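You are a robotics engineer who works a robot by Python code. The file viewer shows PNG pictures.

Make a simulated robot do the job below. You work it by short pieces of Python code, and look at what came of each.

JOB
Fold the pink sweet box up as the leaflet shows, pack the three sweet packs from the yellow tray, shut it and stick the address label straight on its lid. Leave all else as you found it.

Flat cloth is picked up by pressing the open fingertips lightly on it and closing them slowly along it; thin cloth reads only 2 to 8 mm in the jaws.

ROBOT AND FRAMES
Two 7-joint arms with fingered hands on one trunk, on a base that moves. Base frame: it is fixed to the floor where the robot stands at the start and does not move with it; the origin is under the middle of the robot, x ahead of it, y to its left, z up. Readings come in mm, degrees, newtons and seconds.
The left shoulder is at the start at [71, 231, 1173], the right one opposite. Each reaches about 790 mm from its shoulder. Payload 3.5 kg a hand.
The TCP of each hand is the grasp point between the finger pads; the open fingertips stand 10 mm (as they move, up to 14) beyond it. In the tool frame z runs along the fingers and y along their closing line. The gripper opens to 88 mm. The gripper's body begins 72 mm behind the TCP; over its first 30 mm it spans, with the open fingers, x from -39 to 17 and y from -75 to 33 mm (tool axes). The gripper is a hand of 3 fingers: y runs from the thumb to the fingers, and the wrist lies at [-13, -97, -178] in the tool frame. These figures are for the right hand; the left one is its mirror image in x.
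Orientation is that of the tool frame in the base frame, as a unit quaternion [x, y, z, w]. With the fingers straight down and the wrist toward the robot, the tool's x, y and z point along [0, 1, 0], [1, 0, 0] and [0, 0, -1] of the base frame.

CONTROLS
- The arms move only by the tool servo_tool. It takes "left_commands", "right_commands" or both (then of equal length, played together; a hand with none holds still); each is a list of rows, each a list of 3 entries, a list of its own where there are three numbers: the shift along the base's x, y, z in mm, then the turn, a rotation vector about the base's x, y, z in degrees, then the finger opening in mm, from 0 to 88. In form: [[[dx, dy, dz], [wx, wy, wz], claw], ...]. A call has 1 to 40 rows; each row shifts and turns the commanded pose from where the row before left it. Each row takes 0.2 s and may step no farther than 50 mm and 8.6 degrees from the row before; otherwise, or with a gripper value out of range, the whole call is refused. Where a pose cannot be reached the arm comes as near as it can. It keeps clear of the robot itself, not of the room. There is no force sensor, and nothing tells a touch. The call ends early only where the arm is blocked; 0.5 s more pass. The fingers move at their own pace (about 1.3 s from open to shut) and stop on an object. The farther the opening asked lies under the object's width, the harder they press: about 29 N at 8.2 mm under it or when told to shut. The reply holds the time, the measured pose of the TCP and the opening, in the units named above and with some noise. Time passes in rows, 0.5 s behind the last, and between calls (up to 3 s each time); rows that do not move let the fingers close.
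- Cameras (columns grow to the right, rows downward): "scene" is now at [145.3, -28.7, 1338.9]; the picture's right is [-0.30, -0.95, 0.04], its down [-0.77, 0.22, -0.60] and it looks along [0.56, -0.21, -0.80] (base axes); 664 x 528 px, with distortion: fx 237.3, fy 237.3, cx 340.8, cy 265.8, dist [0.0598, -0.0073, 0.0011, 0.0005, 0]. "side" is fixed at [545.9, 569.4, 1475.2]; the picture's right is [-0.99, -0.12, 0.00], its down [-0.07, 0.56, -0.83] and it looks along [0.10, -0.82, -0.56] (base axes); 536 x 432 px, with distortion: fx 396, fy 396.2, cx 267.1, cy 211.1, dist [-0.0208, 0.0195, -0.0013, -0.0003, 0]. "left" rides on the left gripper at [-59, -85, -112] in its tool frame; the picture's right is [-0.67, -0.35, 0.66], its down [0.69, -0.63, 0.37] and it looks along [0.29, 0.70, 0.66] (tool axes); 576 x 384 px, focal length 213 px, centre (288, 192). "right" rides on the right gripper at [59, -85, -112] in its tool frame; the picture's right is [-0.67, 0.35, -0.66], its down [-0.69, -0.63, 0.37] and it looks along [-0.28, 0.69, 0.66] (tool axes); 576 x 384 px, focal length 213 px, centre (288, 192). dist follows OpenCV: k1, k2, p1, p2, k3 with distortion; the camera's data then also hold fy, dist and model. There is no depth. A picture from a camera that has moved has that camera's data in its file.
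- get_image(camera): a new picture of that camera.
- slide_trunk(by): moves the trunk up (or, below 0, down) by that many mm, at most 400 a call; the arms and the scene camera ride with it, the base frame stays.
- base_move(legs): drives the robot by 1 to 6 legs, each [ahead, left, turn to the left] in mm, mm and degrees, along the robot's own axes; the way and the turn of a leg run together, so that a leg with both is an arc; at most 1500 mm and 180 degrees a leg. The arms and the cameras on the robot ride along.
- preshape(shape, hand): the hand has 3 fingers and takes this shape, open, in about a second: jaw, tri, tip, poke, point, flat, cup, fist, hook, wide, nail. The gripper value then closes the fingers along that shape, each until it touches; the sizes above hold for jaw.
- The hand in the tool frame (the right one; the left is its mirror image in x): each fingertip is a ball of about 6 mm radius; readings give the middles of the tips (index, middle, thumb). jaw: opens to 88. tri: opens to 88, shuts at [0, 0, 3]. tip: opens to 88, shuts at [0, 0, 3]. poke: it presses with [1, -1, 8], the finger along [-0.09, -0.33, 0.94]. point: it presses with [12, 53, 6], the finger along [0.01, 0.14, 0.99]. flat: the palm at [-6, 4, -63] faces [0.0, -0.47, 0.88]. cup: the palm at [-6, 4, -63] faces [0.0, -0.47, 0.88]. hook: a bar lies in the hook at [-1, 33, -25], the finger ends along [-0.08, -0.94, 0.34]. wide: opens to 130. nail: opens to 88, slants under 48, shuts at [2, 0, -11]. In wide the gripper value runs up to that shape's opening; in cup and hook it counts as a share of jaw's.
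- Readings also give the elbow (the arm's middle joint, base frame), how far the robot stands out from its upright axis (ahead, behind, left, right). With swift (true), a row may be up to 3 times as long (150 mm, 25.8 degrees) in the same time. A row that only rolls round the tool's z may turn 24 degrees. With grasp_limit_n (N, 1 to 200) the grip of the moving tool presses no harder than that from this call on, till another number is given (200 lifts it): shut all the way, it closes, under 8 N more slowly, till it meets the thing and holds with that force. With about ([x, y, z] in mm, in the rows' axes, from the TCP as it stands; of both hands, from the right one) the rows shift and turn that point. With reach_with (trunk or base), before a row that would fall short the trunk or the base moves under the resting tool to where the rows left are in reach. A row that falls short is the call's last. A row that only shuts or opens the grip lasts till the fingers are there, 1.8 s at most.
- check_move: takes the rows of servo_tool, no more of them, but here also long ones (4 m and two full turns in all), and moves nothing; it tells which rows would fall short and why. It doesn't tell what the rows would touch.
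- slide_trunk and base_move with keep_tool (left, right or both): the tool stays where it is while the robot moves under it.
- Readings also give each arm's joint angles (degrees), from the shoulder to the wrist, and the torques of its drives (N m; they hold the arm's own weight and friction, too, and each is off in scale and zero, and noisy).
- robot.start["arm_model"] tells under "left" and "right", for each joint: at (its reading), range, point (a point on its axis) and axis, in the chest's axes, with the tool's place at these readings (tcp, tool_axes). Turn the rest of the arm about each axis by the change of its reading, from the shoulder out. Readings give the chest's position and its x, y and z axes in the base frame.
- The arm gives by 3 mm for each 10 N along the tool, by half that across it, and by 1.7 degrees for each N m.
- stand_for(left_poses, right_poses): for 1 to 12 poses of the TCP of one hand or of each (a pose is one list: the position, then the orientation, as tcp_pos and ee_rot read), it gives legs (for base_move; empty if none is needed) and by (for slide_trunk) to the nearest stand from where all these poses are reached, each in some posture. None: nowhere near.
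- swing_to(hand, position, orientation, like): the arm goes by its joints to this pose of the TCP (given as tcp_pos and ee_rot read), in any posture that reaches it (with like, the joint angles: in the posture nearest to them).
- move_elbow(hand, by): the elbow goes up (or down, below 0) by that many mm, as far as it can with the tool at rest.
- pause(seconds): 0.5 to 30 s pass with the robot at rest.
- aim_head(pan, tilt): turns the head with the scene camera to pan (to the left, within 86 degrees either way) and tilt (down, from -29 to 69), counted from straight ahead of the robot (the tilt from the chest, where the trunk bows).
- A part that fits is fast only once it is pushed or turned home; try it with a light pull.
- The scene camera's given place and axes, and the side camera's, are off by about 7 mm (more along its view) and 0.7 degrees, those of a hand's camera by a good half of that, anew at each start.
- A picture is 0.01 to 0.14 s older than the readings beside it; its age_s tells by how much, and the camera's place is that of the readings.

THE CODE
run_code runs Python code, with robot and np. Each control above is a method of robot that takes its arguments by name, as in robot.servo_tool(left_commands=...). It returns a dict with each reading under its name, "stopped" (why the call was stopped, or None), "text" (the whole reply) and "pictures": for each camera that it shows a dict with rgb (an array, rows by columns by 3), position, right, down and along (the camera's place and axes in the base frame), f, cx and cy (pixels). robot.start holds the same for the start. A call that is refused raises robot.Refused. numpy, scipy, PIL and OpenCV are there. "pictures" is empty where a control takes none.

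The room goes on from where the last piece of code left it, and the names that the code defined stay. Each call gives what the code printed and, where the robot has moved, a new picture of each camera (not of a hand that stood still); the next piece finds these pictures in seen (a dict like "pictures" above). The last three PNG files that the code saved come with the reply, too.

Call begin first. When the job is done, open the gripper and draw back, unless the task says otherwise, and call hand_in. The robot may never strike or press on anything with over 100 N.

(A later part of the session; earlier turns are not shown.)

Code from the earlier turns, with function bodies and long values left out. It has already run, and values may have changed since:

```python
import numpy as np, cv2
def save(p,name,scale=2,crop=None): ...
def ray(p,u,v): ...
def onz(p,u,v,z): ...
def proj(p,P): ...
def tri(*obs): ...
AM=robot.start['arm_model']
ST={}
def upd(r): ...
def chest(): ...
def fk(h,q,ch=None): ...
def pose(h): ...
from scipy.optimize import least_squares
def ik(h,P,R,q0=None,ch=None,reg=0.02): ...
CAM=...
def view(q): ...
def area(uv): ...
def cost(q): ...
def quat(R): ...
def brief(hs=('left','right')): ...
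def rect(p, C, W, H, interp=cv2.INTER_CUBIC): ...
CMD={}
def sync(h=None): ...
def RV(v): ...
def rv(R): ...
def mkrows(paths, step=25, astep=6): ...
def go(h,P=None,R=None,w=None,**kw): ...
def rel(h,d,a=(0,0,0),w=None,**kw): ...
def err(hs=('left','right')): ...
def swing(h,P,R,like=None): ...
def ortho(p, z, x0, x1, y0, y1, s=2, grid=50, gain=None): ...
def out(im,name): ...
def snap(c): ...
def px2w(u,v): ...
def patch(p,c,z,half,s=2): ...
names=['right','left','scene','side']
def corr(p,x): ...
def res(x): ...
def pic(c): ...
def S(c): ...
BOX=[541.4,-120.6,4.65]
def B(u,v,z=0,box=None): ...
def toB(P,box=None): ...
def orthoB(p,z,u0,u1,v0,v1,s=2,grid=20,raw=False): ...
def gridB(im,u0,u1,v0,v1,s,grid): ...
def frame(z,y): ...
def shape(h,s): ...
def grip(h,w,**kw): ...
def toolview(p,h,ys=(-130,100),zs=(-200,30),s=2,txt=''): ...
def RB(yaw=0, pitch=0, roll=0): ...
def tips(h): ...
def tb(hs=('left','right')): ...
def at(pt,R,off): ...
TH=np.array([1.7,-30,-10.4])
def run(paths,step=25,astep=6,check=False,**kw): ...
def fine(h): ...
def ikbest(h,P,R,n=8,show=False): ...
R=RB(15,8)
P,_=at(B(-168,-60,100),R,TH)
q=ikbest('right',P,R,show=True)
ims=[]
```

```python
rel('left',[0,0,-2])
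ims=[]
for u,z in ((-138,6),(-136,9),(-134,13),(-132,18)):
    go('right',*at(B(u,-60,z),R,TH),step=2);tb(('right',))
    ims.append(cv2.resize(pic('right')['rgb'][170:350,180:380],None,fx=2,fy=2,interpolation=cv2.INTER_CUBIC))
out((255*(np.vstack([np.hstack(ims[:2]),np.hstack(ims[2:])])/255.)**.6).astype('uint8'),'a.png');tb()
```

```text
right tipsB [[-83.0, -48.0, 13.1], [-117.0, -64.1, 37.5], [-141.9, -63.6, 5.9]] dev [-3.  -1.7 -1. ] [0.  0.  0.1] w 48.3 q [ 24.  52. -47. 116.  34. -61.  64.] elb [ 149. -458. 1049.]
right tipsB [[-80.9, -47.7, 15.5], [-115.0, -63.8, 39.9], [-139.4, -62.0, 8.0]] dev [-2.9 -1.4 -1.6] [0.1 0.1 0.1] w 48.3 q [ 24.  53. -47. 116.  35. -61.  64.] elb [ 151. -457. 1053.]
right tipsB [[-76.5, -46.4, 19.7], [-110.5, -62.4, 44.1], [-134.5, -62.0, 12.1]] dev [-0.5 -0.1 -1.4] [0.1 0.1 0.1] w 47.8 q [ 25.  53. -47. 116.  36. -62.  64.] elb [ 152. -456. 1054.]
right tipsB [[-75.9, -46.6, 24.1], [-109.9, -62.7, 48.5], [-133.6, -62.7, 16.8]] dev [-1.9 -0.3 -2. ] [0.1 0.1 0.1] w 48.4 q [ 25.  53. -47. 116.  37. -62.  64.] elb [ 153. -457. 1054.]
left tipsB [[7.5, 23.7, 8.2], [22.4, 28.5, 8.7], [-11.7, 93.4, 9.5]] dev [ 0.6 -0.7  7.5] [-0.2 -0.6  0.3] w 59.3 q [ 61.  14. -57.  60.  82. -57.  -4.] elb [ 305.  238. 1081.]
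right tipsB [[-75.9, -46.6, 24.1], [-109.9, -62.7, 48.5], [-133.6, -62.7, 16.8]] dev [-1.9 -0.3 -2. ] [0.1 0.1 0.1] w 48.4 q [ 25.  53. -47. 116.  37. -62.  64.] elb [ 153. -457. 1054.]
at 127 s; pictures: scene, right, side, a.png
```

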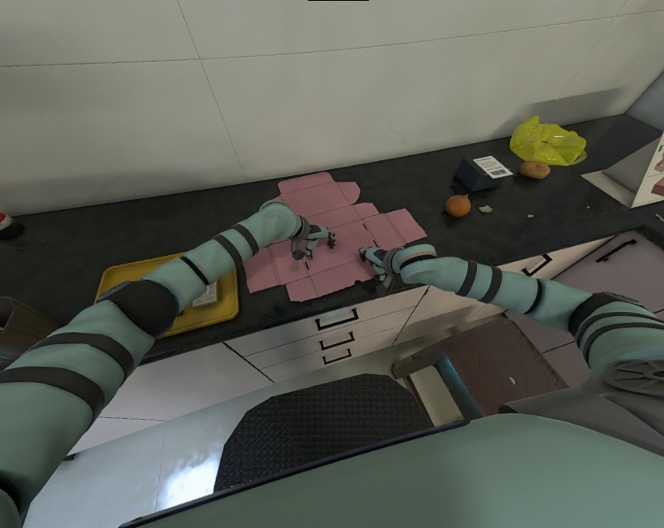

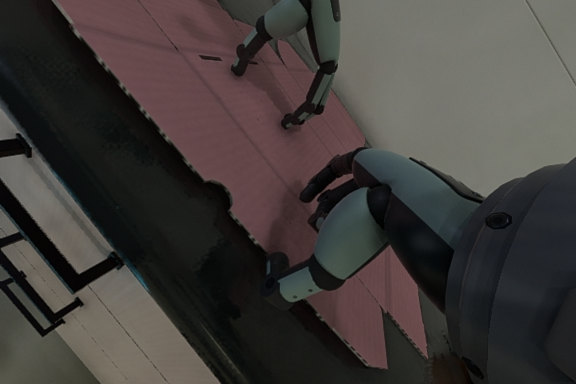

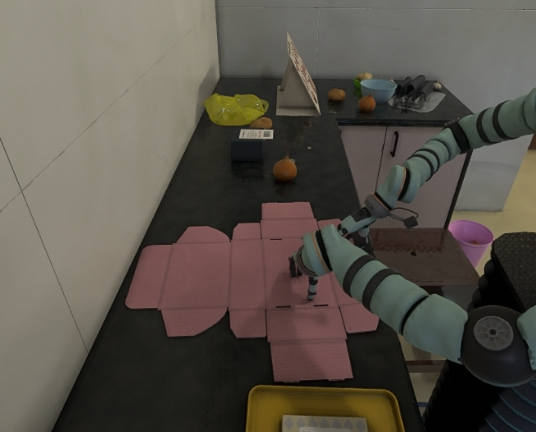

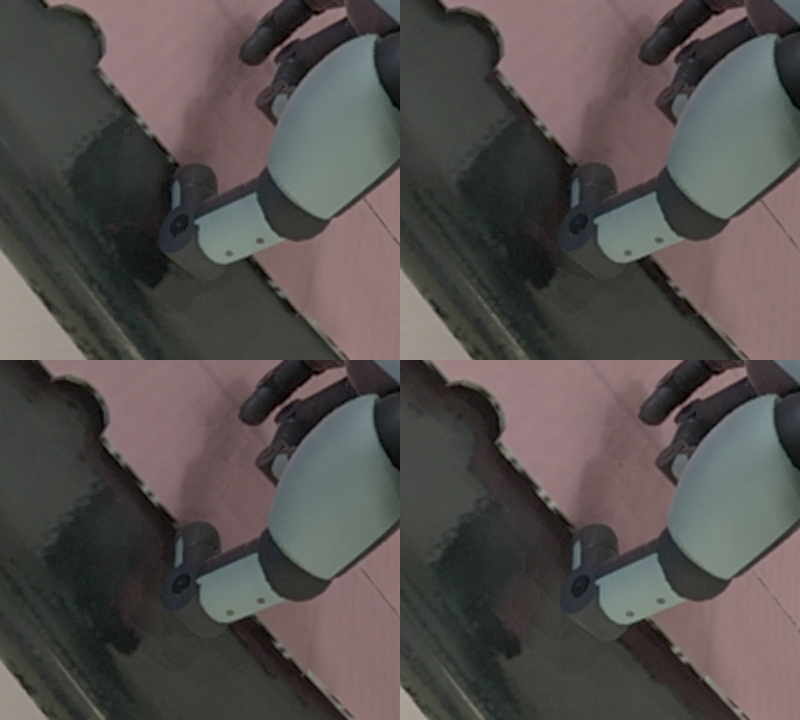

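```python
# panels: name -> (parent, hinge point (u,v), outward dir, polygon)
def mir(pl): return [(u,-v) for u,v in pl]
PAN={'base':(None,None,None,[(-75,-118),(74,-118),(74,118),(-75,118)]),
 'F':('base',(-75,0),(-1,0),[(-75,-115),(-75,115),(-152,115),(-152,10),(-145,7),(-142,0),(-145,-7),(-152,-10),(-152,-115)]),
 'K':('base',(74,0),(1,0),[(74,-115),(74,115),(150.5,115),(150.5,-115)]),
 'L':('K',(150.5,0),(1,0),[(150.5,-106),(150.5,106),(294,106),(294,-106)]),
 'T':('L',(294,0),(1,0),[(294,-101),(294,101),(348,101),(362,95),(368,82),(368,-82),(362,-95),(348,-101)])}
for s_,f in (('l',lambda p:p),('r',mir)):
    sg=1 if s_=='l' else -1
    PAN['fe'+s_]=('F',(0,115*sg),(0,sg),f([(-77,115),(-77,181),(-81,184.5),(-134,184.5),(-147,160),(-150.5,115)]))
    PAN['ke'+s_]=('K',(0,115*sg),(0,sg),f([(76,115),(76,181),(80,184.5),(134,184.5),(147,160),(149.5,115)]))
    PAN['S'+s_]=('base',(0,118*sg),(0,sg),f([(-76,118),(75,118),(75,196),(-76,196)]))
    PAN['R'+s_]=('S'+s_,(0,196*sg),(0,sg),f([(-72,196),(71,196),(71,202.5),(-72,202.5)]))
    PAN['I'+s_]=('R'+s_,(0,202.5*sg),(0,sg),f([(-72,202.5),(71,202.5),(69,278.5),(53,278.5),(52,281.5),(26,281.5),(25,278.5),(-25,278.5),(-26,281.5),(-52,281.5),(-53,278.5),(-68.5,278.5)]))
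    PAN['W'+s_]=('L',(0,105*sg),(0,sg),f([(153,105),(157,125),(167,140),(190,160),(214,175),(265,175),(288,107)]))
ANG={k:0. for k in PAN if k!='base'}
def xf(n,ang):
    if n=='base': return np.eye(3),np.zeros(3)
    par,h,d,_=PAN[n];R,t=xf(par,ang);h=np.array([*h,-1.]);ax=np.cross([*d,0],[0,0,1.]);Ri=RV(ax*ang[n])
    return R@Ri,R@(h-Ri@h)+t
def pp(n,u,v,z=0,ang=None,box=None,world=True):
    R,t=xf(n,{**ANG,**(ang or {})});X=R@np.array([u,v,z],float)+t
    return B(*X,box=box) if world else X
def polys(ang=None,box=None):
    a={**ANG,**(ang or {})};o={}
    for n in PAN:
        R,t=xf(n,a);X=np.c_[np.array(PAN[n][3],float),np.full(len(PAN[n][3]),-1.)]@R.T+t
        o[n]=B(X[:,0],X[:,1],X[:,2],box=box)
    for k,(a_,b_,v) in enumerate([(24,54,111.5),(-24,-54,111.5),(24,54,-111.5),(-24,-54,-111.5)]):
        o['slot%d'%k]=B([a_,b_,b_,a_],[v-2,v-2,v+2,v+2],0,box=box)
    return o
def dens(X,n=6):
    Y=np.roll(X,-1,0);t=np.linspace(0,1,n,endpoint=False)[None,:,None];return (X[:,None]*(1-t)+Y[:,None]*t).reshape(-1,3)
def overlay(p,s=3,crop=None,ang=None,box=None,lines=True,pts=()):
    pl=polys(ang,box);H,W=p['rgb'].shape[:2]
    if crop is None:
        if p['name'] in CAM: crop=(0,0,W,H)
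        else:
            a=np.vstack([proj(p,X) for X in pl.values()]);crop=(max(0,int(a[:,0].min())-30),max(0,int(a[:,1].min())-40),min(W,int(a[:,0].max())+30),min(H,int(a[:,1].max())+20))
    im=cv2.resize(p['rgb'][crop[1]:crop[3],crop[0]:crop[2]],None,fx=s,fy=s,interpolation=cv2.INTER_CUBIC);im=(255*(im/255.)**.7).astype('uint8')
    ov=im.copy()
    if lines:
        for n,X in pl.items():
            X=dens(X);ok=((X-p['position'])@p['along'])>15;uv=((proj(p,X)-crop[:2]+.5)*s-.5)
            for i in range(len(X)):
                j=(i+1)%len(X)
                if ok[i] and ok[j]: cv2.line(ov,tuple((uv[i]*8).astype(int).tolist()),tuple((uv[j]*8).astype(int).tolist()),(255,255,0),1,cv2.LINE_AA,3)
    for X in pts: cv2.circle(ov,tuple(((proj(p,X)[0]-crop[:2]+.5)*s-.5).astype(int).tolist()),4,(255,0,0),1)
    im=cv2.addWeighted(im,.45,ov,.55,0);cv2.putText(im,f"{p['name']} {crop[:2]} x{s}",(3,14),0,.5,(0,255,0),1);return im
def pink(p):
    r,g,b=[cv2.GaussianBlur(p['rgb'][...,i].astype('float32'),(0,0),.6) for i in range(3)]
    return np.clip(((r-g)/(r+g+25)-0.04)/0.08,0,1)*(b>g*0.8)
def fit(ps,keys,pose_=True,it=4,rng=(10,6,3,2),apply=True,verbose=True):
    # silhouette-edge fit
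    global BOX
    x=np.array((list(BOX) if pose_ else [])+[ANG[k] for k in keys],float);x00=x.copy();M=[pink(p) for p in ps]
    def un(x): return (dict(zip(keys,x[3*pose_:])),list(x[:3]) if pose_ else BOX)
    def samples(x):
        pl=polys(*un(x));A=[];N=[]
        for n in PAN:
            X=pl[n];X0=np.array(PAN[n][3],float)
            for i in range(len(X)):
                j=(i+1)%len(X);k=max(1,int(np.linalg.norm(X0[j]-X0[i])/8))
                t=((np.arange(k)+.5)/k)[:,None];A.append(X[i]*(1-t)+X[j]*t);N.append(np.tile(X[j]-X[i],(k,1)))
        N=np.vstack(N);return np.vstack(A),N/np.linalg.norm(N,axis=1)[:,None],pl
    for r_ in rng:
        A,D,pl=samples(x);obs=[]
        for p,m in zip(ps,M):
            sil=np.zeros(m.shape,'uint8')
            for n in PAN:
                if (((pl[n]-p['position'])@p['along'])>15).all(): cv2.fillPoly(sil,[(proj(p,dens(pl[n]))*8).astype('int32')],255,shift=3)
            sil=cv2.morphologyEx(sil,cv2.MORPH_CLOSE,np.ones((3,3)))
            uv=proj(p,A);t=proj(p,A+D)-uv;t/=np.linalg.norm(t,axis=1)[:,None]+1e-9;nn=np.c_[t[:,1],-t[:,0]]
            def smp(img,q): return cv2.remap(img,q[...,0].astype('float32').reshape(len(uv),-1),q[...,1].astype('float32').reshape(len(uv),-1),cv2.INTER_LINEAR)
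            a=smp(sil,uv+2.5*nn)[:,0]>127;b=smp(sil,uv-2.5*nn)[:,0]>127
            H,W=m.shape;ok=(a!=b)&(((A-p['position'])@p['along'])>30)&(uv[:,0]>r_+2)&(uv[:,0]<W-r_-3)&(uv[:,1]>r_+2)&(uv[:,1]<H-r_-3)
            nn=np.where(a[:,None],-nn,nn);ss=np.arange(-r_-1,r_+1.01,.25);pr=smp(m,uv[:,None]+ss[None,:,None]*nn[:,None])
            idx=[];tg=[]
            for i in np.where(ok)[0]:
                c=np.where((pr[i,:-1]>=.5)&(pr[i,1:]<.5))[0]
                if len(c):
                    c=c[np.argmin(abs(ss[c]))];idx.append(i);tg.append(uv[i]+nn[i]*(ss[c]+.25*(pr[i,c]-.5)/(pr[i,c]-pr[i,c+1])))
            if idx: obs.append((p,np.array(idx),np.array(tg),nn[idx]))
        def f(x):
            A,_,_=samples(x);return np.concatenate([((proj(p,A[i])-tg)*nn).sum(1) for p,i,tg,nn in obs]+[(x-x00)*.02])
        s=least_squares(f,x,loss='cauchy',f_scale=max(.6,r_/4),max_nfev=12);x=s.x
    a,b=un(x)
    if verbose: print('fit',np.round(b,1),{k:round(v,1) for k,v in a.items()},'n',len(s.fun),'med',np.median(abs(s.fun)).round(2))
    if apply: ANG.update(a);BOX=list(b)
def show(cs=('side','scene'),lines=True,ps=None):
    for k,c in enumerate(cs):
        p=ps[c] if ps else pic(c);out(overlay(p,{'side':3.5,'scene':4.5}.get(c,2),lines=lines),'abc'[k]+'.png')
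ANG['F']=10;BOX[2]+=6;BOX[0]+=6
PS={c:pic(c) for c in names}
fit([PS['side'],PS['scene']],['F'],rng=(12,8,5,3,2));show(('side','scene','right'),ps=PS);tb()
```

```text
fit [ 559.5 -113.7    9.9] {'F': np.float64(-3.1)} n 376 med 0.72
left tipsB [[-9.3, 19.3, 8.2], [5.9, 22.7, 8.7], [-22.0, 90.5, 9.5]] dev [ 0.6 -0.7  7.5] [-0.2 -0.6  0.3] w 59.3 q [ 61.  14. -57.  60.  82. -57.  -4.] elb [ 305.  238. 1081.]
right tipsB [[-99.0, -43.0, 24.1], [-134.3, -55.9, 48.5], [-157.9, -53.7, 16.8]] dev [-2.  -0.1 -2. ] [0.1 0.1 0.1] w 48.4 q [ 25.  53. -47. 116.  37. -62.  64.] elb [ 153. -457. 1054.]
at 127 s; pictures: a.png, b.png, c.png
```

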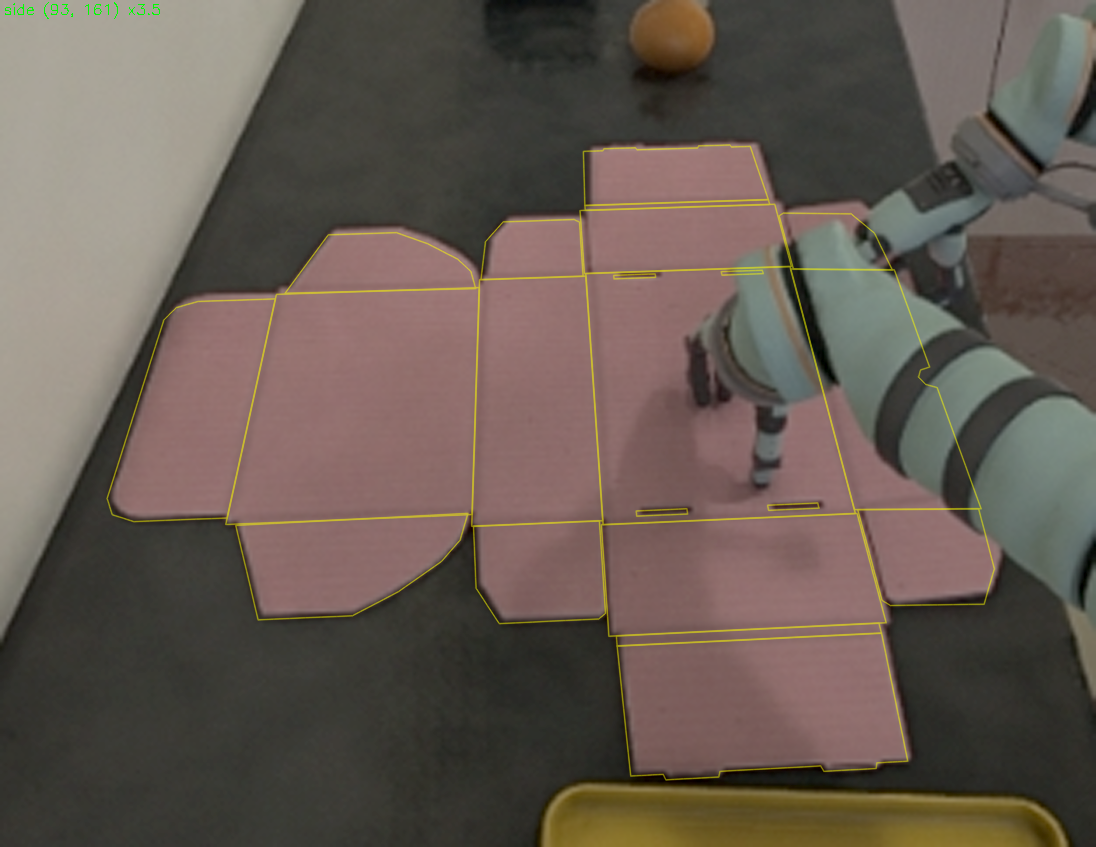

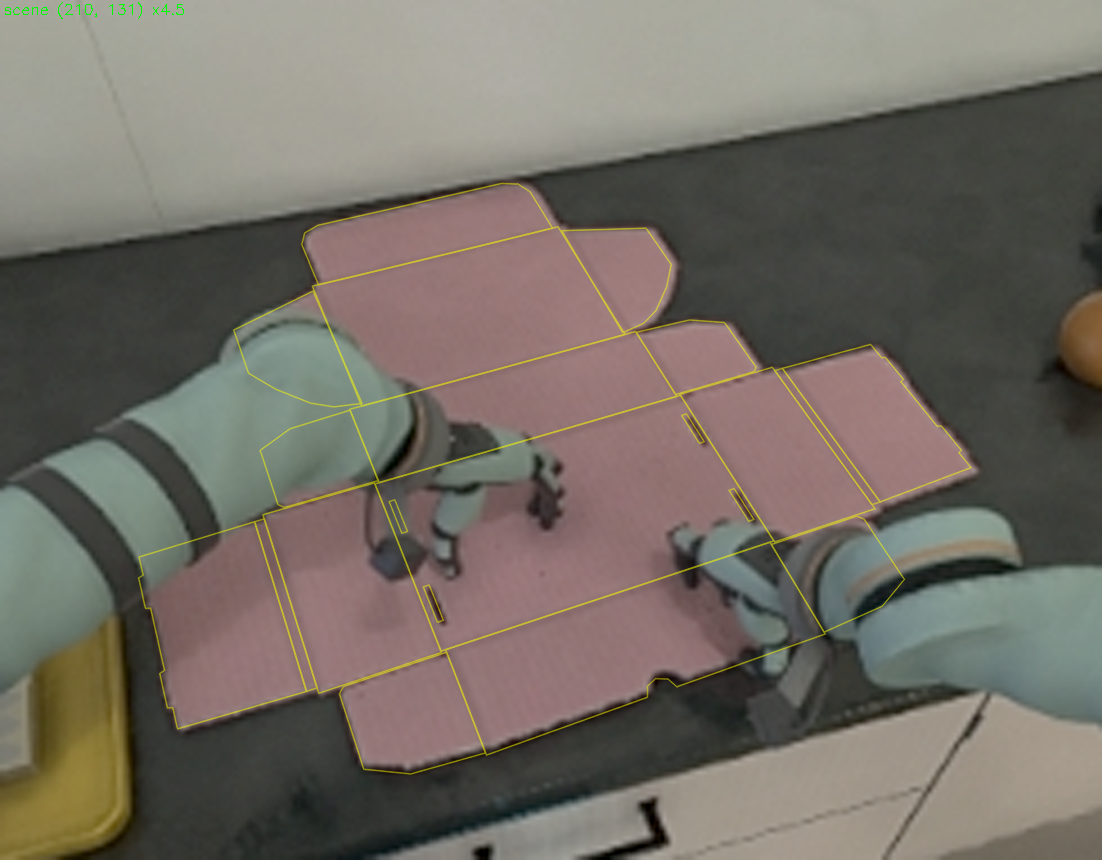

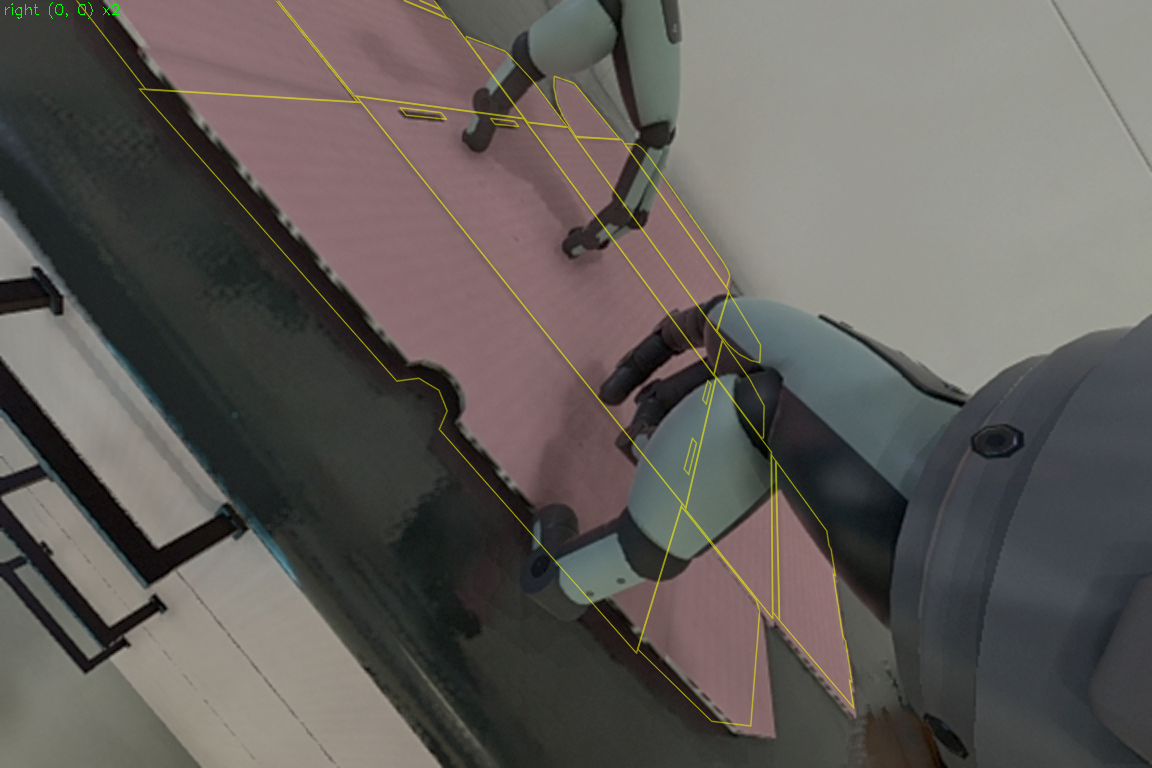

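```python
def pink(p):
    r,g,b=[cv2.GaussianBlur(p['rgb'][...,i].astype('float32'),(0,0),.6) for i in range(3)]
    d=(r-g);m=(d/(r+g+25)>0.1)&(b>g*0.85)
    lv=np.percentile(d[m],60) if m.sum()>100 else 40
    return np.clip(d/lv/0.9,0,1)*(b>g*0.75)
ANG['F']=10
fit([PS['side'],PS['scene'],PS['right'],PS['left']],['F'],rng=(6,4,3,2))
R=CMD['right'][1];c=toB(CMD['right'][0]+R@TH);print(c,toB(tips('right')[2]))
off=c-toB(tips('right')[2])
path=[at(B(-75-82*np.cos(a)+1,c[1],-1+82*np.sin(a)),R,TH) for a in np.radians(np.arange(16,53,4))]
run({'right':path},step=6);tb()
ANG['F']=50;PS={c:pic(c) for c in names};fit(list(PS.values()),['F']);show(('left','scene','right'),ps=PS)
```

```text
fit [ 557.8 -116.3    9.6] {'F': np.float64(6.3)} n 611 med 0.39
[-153.6  -50.    18. ] [-155.4  -52.5   16.8]
left tipsB [[-7.5, 21.3, 8.4], [7.7, 24.7, 8.8], [-20.7, 92.6, 8.6]] dev [ 0.5 -0.8  7.5] [-0.4 -0.8  0.1] w 58.7 q [ 61.  14. -57.  60.  82. -57.  -4.] elb [ 305.  238. 1081.]
right tipsB [[-65.0, -39.9, 71.5], [-100.3, -53.0, 95.8], [-123.8, -50.9, 64.2]] dev [ 0.6  1.4 -0.2] [0.2 0.  0.1] w 48.0 q [ 33.  53. -45. 116.  46. -68.  64.] elb [ 184. -453. 1073.]
fit [ 557.2 -116.6    9.8] {'F': np.float64(50.8)} n 489 med 0.43
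at 129 s; pictures: scene, right, side, a.png, b.png, c.png
```

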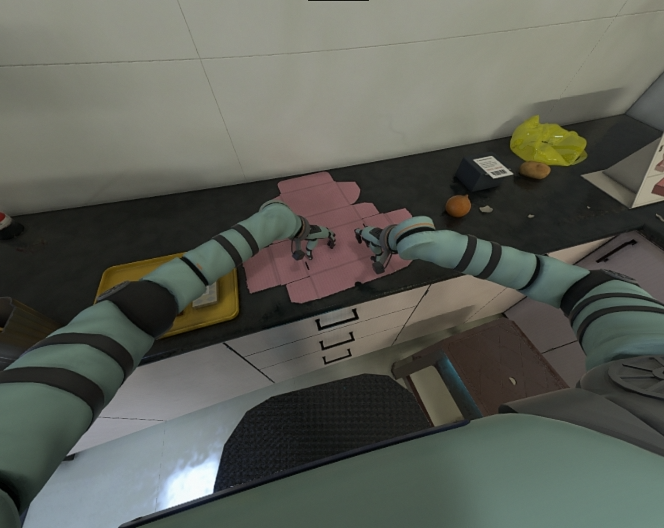

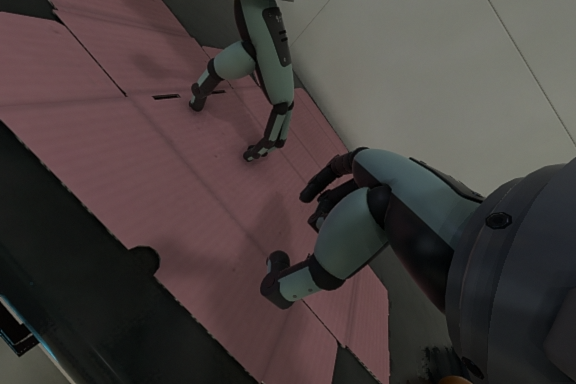

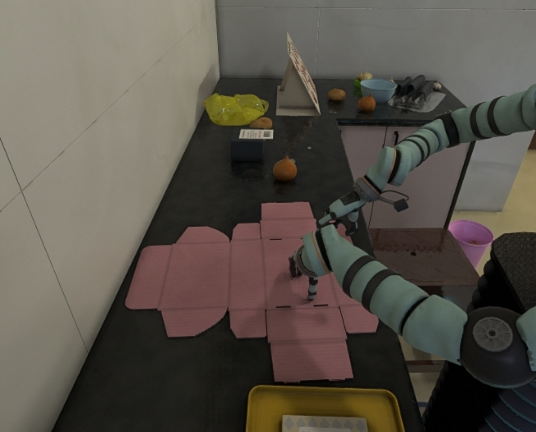

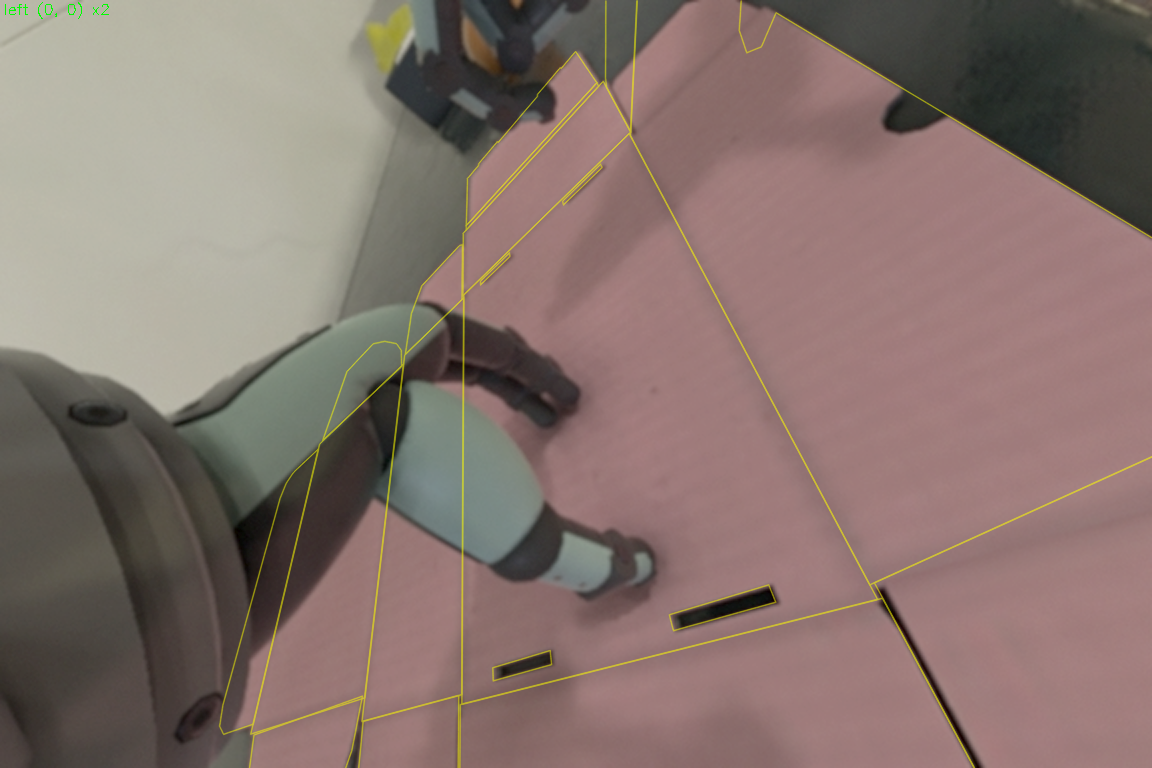

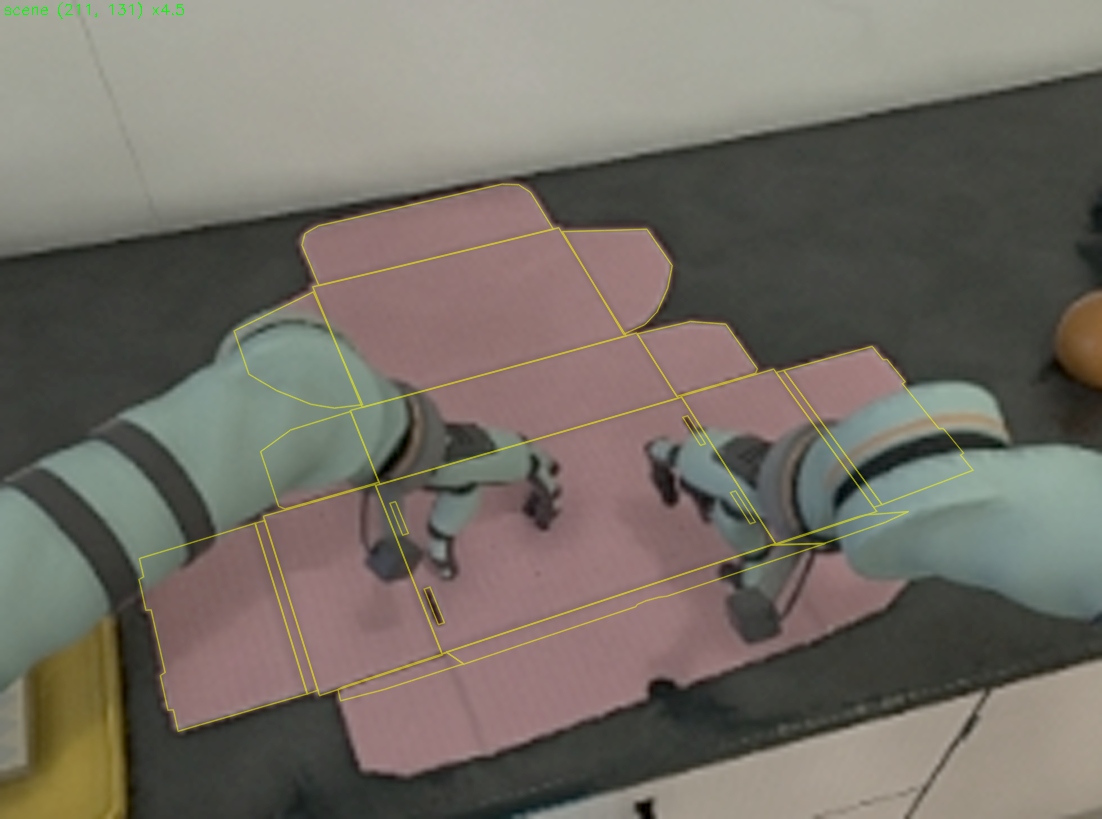

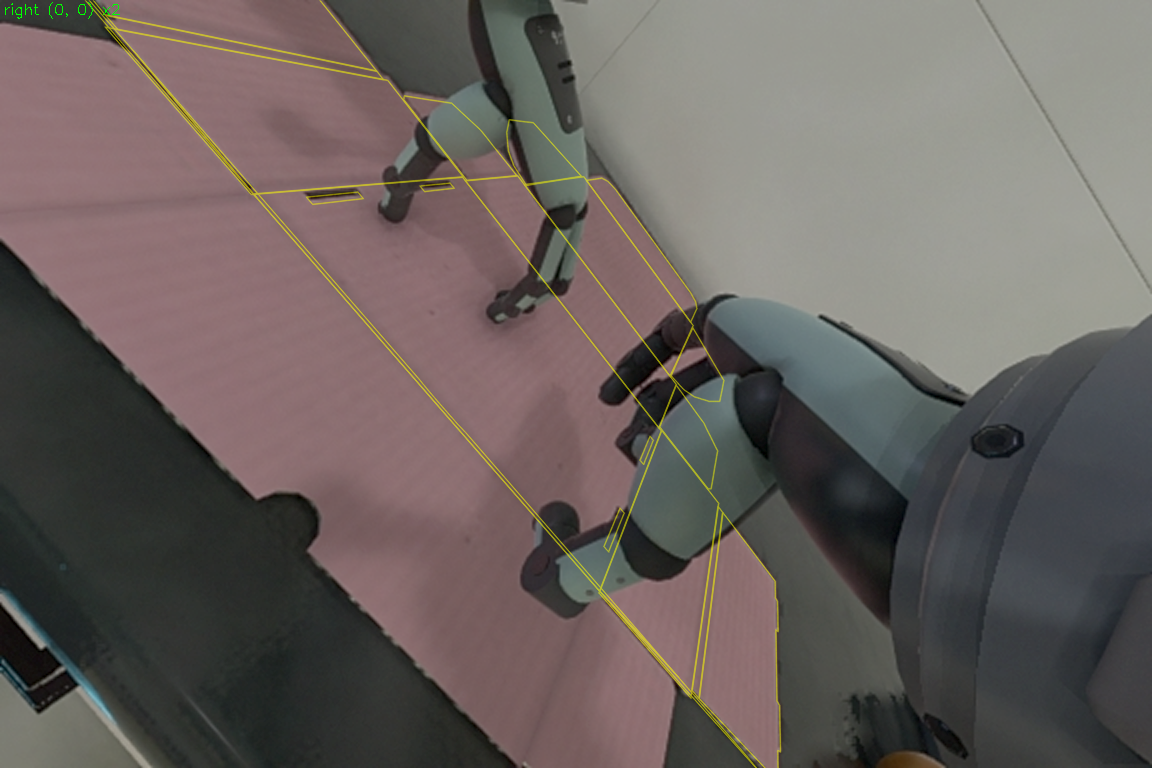

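```python
ANG['F']=2;fit([PS['left'],PS['right'],PS['scene']],['F'],rng=(15,8,4,2));show(('left','right'),ps=PS)
```

```text
fit [ 557.1 -116.3    9.7] {'F': np.float64(1.6)} n 374 med 0.4
at 129 s; pictures: a.png, b.png
```

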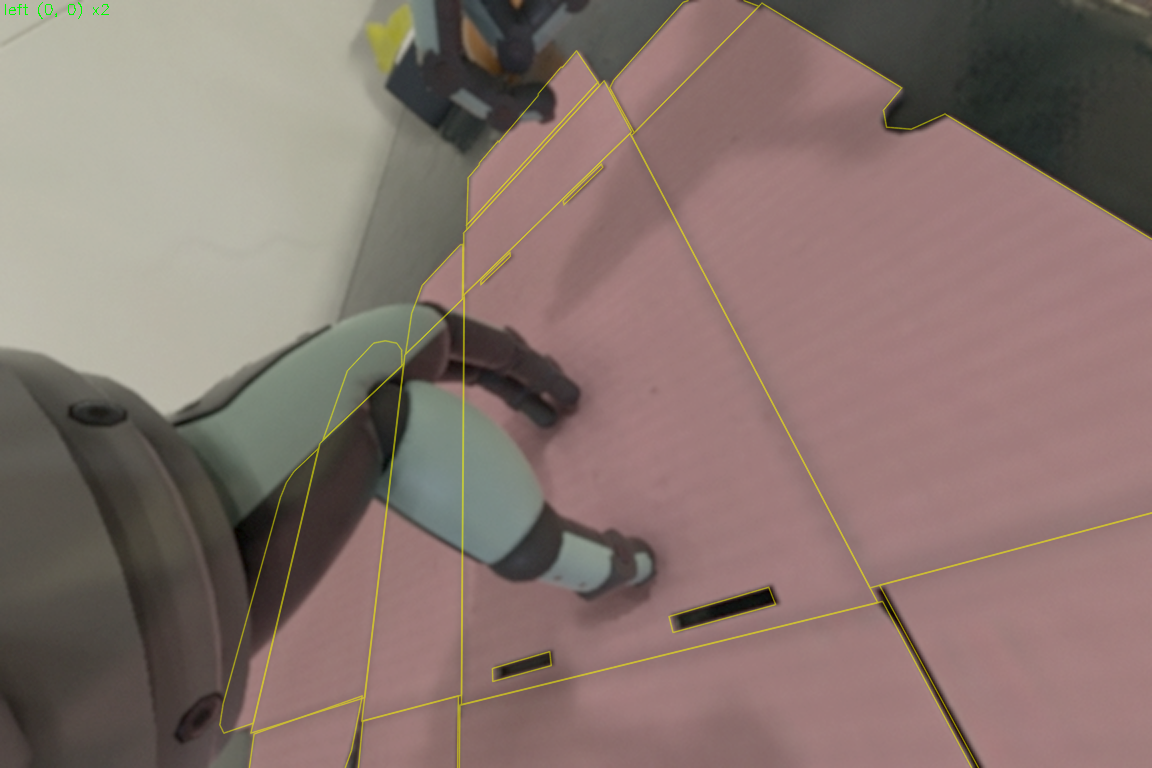

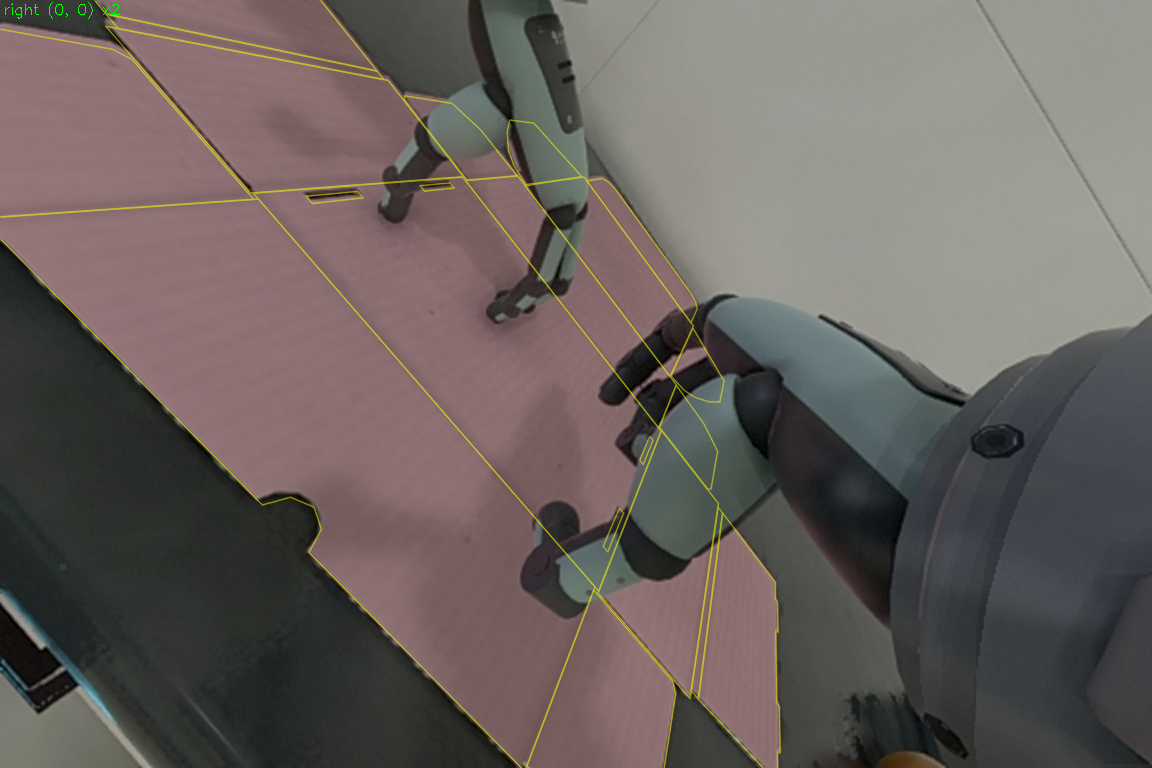

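```python
BOX0=[541.4,-120.6,4.65]
go('right',B(-60,-90,90),RB(50));shape('right','jaw');grip('right',60)
go('right',B(-10,-65,30),RB(70));fine('right')
go('right',B(-10,-65,6),step=8);rel('left',[0,0,3]);tb()
def carry(hs,newbox,n=10,**kw):
    global BOX
    b0=np.array(BOX);b1=np.array(newbox,float);loc={h:(toB(CMD[h][0]),RV([0,0,-b0[2]])@CMD[h][1]) for h in hs}
    paths={h:[] for h in hs}
    for t in np.linspace(0,1,n+1)[1:]:
        b=list(b0+(b1-b0)*t)
        for h in hs: paths[h].append((B(*loc[h][0],box=b),RV([0,0,b[2]])@loc[h][1]))
    run(paths,**kw);BOX=list(b1)
carry(['left','right'],[465,-140,4.65],n=14);tb()
PS={c:pic(c) for c in names};fit(list(PS.values()),['F'],rng=(15,8,4,2));show(('side','scene'),ps=PS)
```

```text
left tipsB [[-6.0, 21.4, 8.2], [8.6, 24.2, 8.6], [-19.2, 92.4, 7.9]] dev [ 1.3 -0.6  4.5] [-0.1 -0.5  0.2] w 61.0 q [ 61.  14. -57.  60.  82. -57.  -4.] elb [ 308.  238. 1083.]
right tipsB [[-2.3, -28.8, 7.6], [10.6, -35.5, 7.8], [-22.4, -99.5, 8.0]] dev [0.4 0.5 4.4] [ 0.1 -0.2 -0.1] w 57.7 q [ 55.  38. -51.  56. 119. -73. -48.] elb [ 284. -366. 1103.]
left tipsB [[-4.7, 23.8, 7.4], [9.9, 26.6, 7.8], [-19.9, 95.2, 8.5]] dev [2.5 1.8 3.8] [-0.  -0.5  0.3] w 59.4 q [ 55.  18. -62.  82.  73. -61.  12.] elb [ 291.  269. 1062.]
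right tipsB [[-1.2, -26.8, 8.3], [13.4, -32.2, 8.8], [-20.4, -96.8, 7.6]] dev [1.5 2.5 4.8] [ 0.5 -0.4 -0.3] w 59.7 q [ 42.  56. -52.  92. 108. -59. -32.] elb [ 213. -457. 1107.]
fit [ 439.2 -132.8    5.9] {'F': np.float64(1.6)} n 74 med 0.51
at 141 s; pictures: scene, right, left, side, a.png, b.png
```

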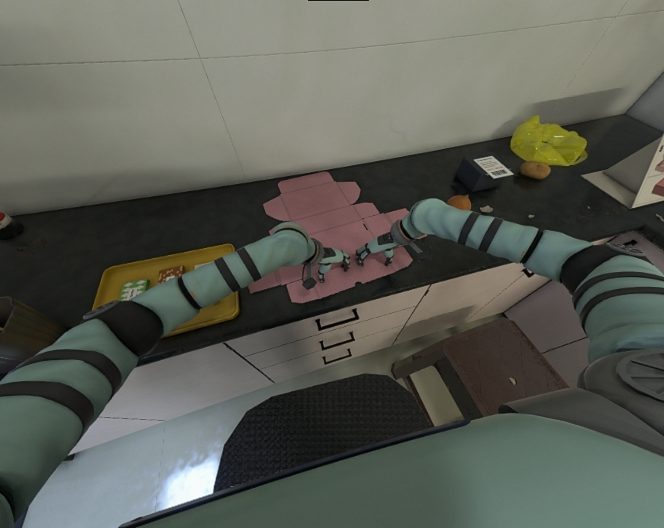

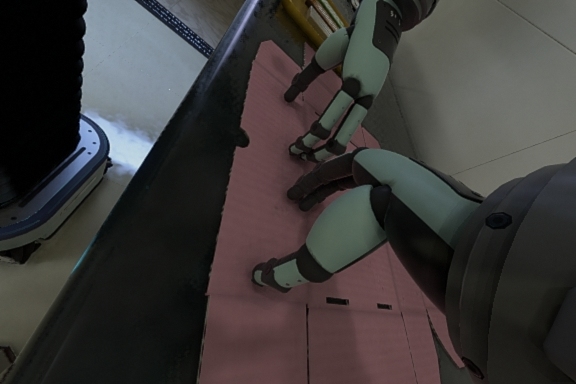

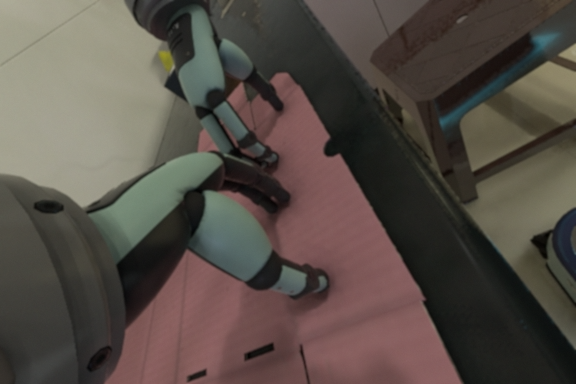

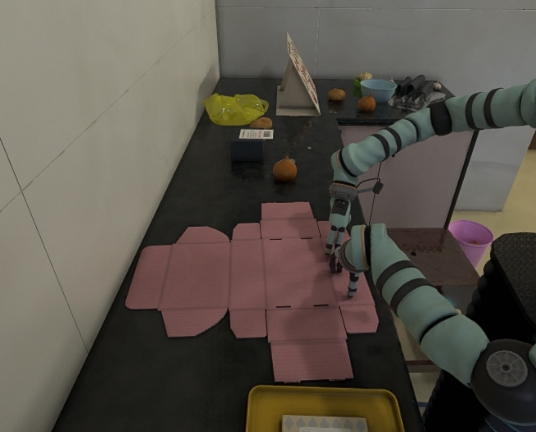

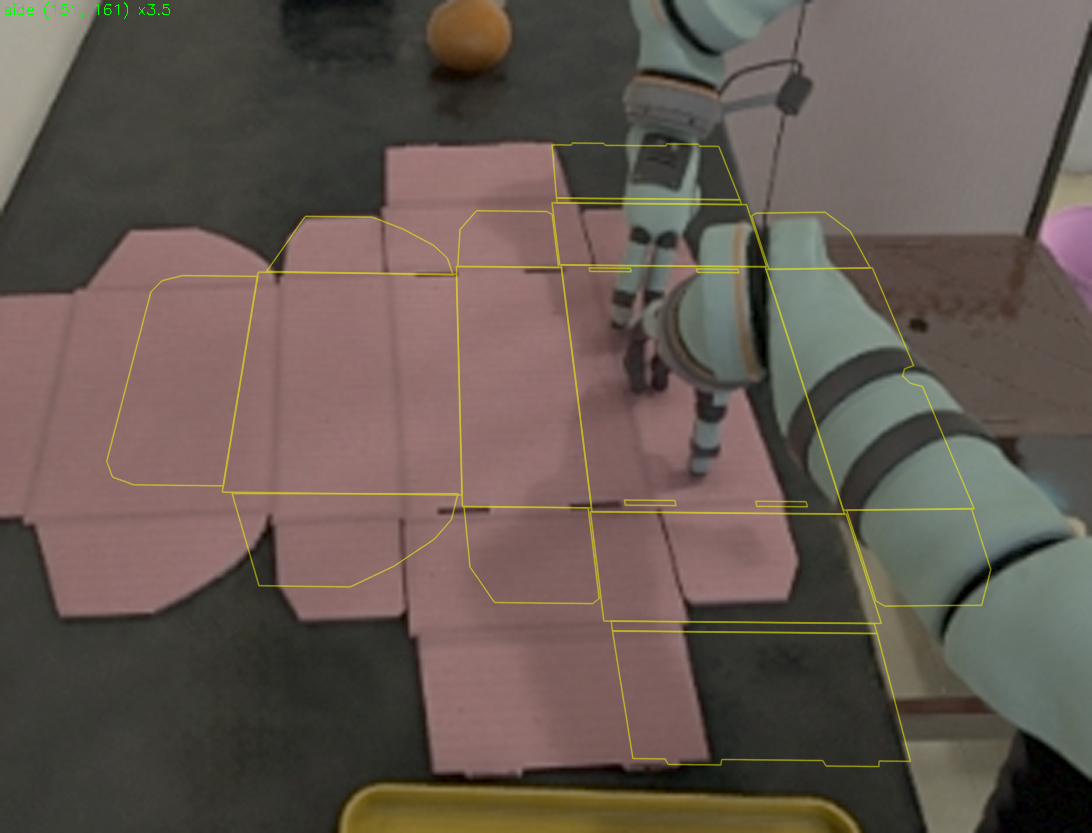

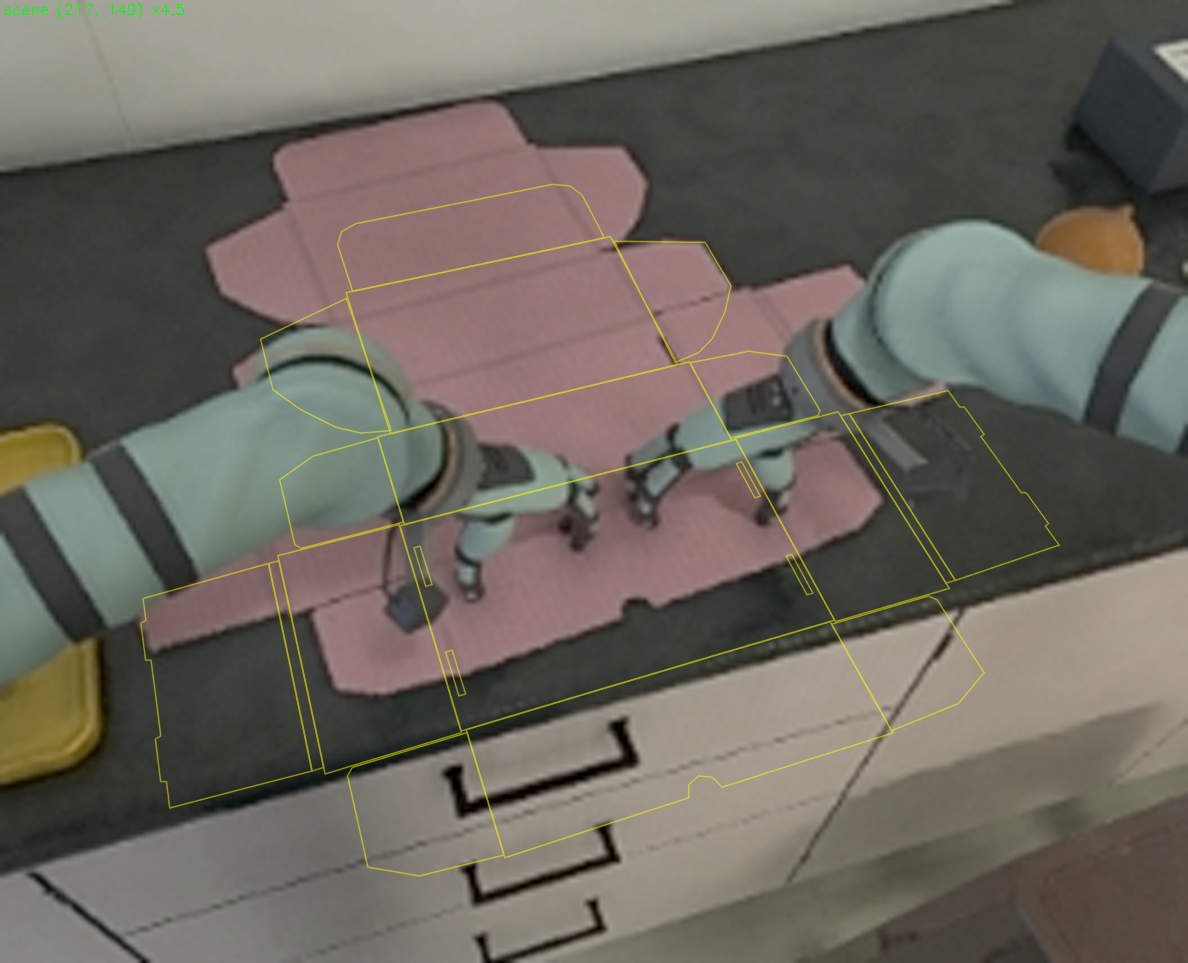

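```python
BOX=[557.1,-116.3,9.7]
run({'left':[(CMD['left'][0]+[0,50,70],None)],'right':[(CMD['right'][0]+[0,-50,70],None)]})
shape('left','flat');shape('right','flat');upd(robot.pause(seconds=0.5))
MF={h:np.array(ST[h+'_fingertips'][1]) for h in CAM};print(ST['left_fingertips'],ST['right_fingertips'])
RL_,RR_=RB(-50,-8),RB(45,-8)
run({'left':[at(B(20,65,30),RL_,MF['left'])],'right':[at(B(20,-65,30),RR_,MF['right'])]});fine('left');fine('right');tb()
for z in (8,4,0):
    run({'left':[at(B(20,65,z),RL_,MF['left'])],'right':[at(B(20,-65,z),RR_,MF['right'])]},step=8);tb()
b=list(BOX)
carry(['left','right'],[b[0]-20,b[1]-5,b[2]-1],n=4);tb()
PS={c:pic(c) for c in names};show(('side','scene'),ps=PS)
```

```text
[[-9.8, 79.3, -20.6], [8.8, 90.0, -16.1], [-33.1, 48.1, -39.8]] [[10.1, 80.9, -19.8], [-9.1, 89.3, -15.6], [34.8, 46.9, -39.4]]
left tipsB [[-2.7, 61.1, 36.2], [18.0, 65.3, 30.3], [-39.3, 67.5, 59.3]] dev [-1.5  0.7 -0.1] [-0.2 -0.1 -0.4] w 80.8 q [ 57.  27. -61.  88.  68. -76.  48.] elb [ 298.  310. 1082.]
right tipsB [[0.9, -59.1, 35.5], [15.8, -70.7, 27.1], [-38.4, -63.0, 59.8]] dev [-0.4 -2.   0.9] [-0.6  0.  -0.3] w 0.0 q [ 51.  56. -57.  82. 101. -62.  -9.] elb [ 245. -439. 1136.]
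left tipsB [[-4.4, 60.7, 13.6], [16.2, 64.9, 7.7], [-41.1, 67.1, 36.7]] dev [-3.3  0.3 -0.7] [-0.2 -0.1 -0.4] w 80.8 q [ 55.  26. -62.  86.  65. -73.  47.] elb [ 291.  308. 1072.]
right tipsB [[1.3, -58.9, 10.5], [19.7, -67.6, 5.9], [-38.1, -62.9, 34.6]] dev [-0.1 -1.7 -2.5] [-0.4 -0.2 -0.4] w 0.0 q [ 50.  53. -57.  79. 100. -60. -12.] elb [ 246. -433. 1118.]
left tipsB [[-3.3, 59.7, 11.0], [17.3, 65.2, 6.3], [-40.0, 66.2, 33.9]] dev [-2.1 -0.7  0.4] [-0.3 -0.3 -0.4] w 80.8 q [ 55.  26. -62.  85.  64. -72.  46.] elb [ 289.  305. 1070.]
right tipsB [[1.3, -58.6, 7.5], [20.9, -66.2, 3.2], [-38.2, -62.6, 31.4]] dev [-0.2 -1.3 -1.9] [-0.2 -0.4 -0.5] w 0.0 q [ 49.  53. -57.  78.  99. -59. -13.] elb [ 244. -432. 1116.]
left tipsB [[-4.4, 60.3, 9.4], [17.1, 64.8, 5.5], [-41.2, 66.7, 32.2]] dev [-3.3 -0.3  2.3] [-0.6 -0.5 -0.3] w 80.8 q [ 54.  26. -62.  85.  63. -71.  46.] elb [ 289.  304. 1068.]
right tipsB [[1.1, -59.0, 8.4], [20.2, -67.9, 4.3], [-38.7, -63.1, 31.9]] dev [-0.3 -1.7  2.1] [ 0.2 -1.  -0.5] w 0.0 q [ 49.  53. -56.  78.  99. -58. -14.] elb [ 244. -434. 1117.]
left tipsB [[-1.5, 60.5, 8.1], [21.9, 64.5, 4.1], [-38.4, 66.9, 30.6]] dev [-0.8 -0.5  0.3] [-0.9 -0.9  0.1] w 80.8 q [ 53.  26. -63.  88.  62. -72.  48.] elb [ 283.  308. 1066.]
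right tipsB [[2.6, -58.0, 7.9], [24.0, -64.9, 5.0], [-36.5, -61.6, 30.4]] dev [ 2.  -0.2  0.7] [ 0.2 -0.6 -0.3] w 80.6 q [ 47.  56. -58.  84.  97. -56. -10.] elb [ 231. -450. 1122.]
at 154 s; pictures: scene, right, left, side, a.png, b.png
```

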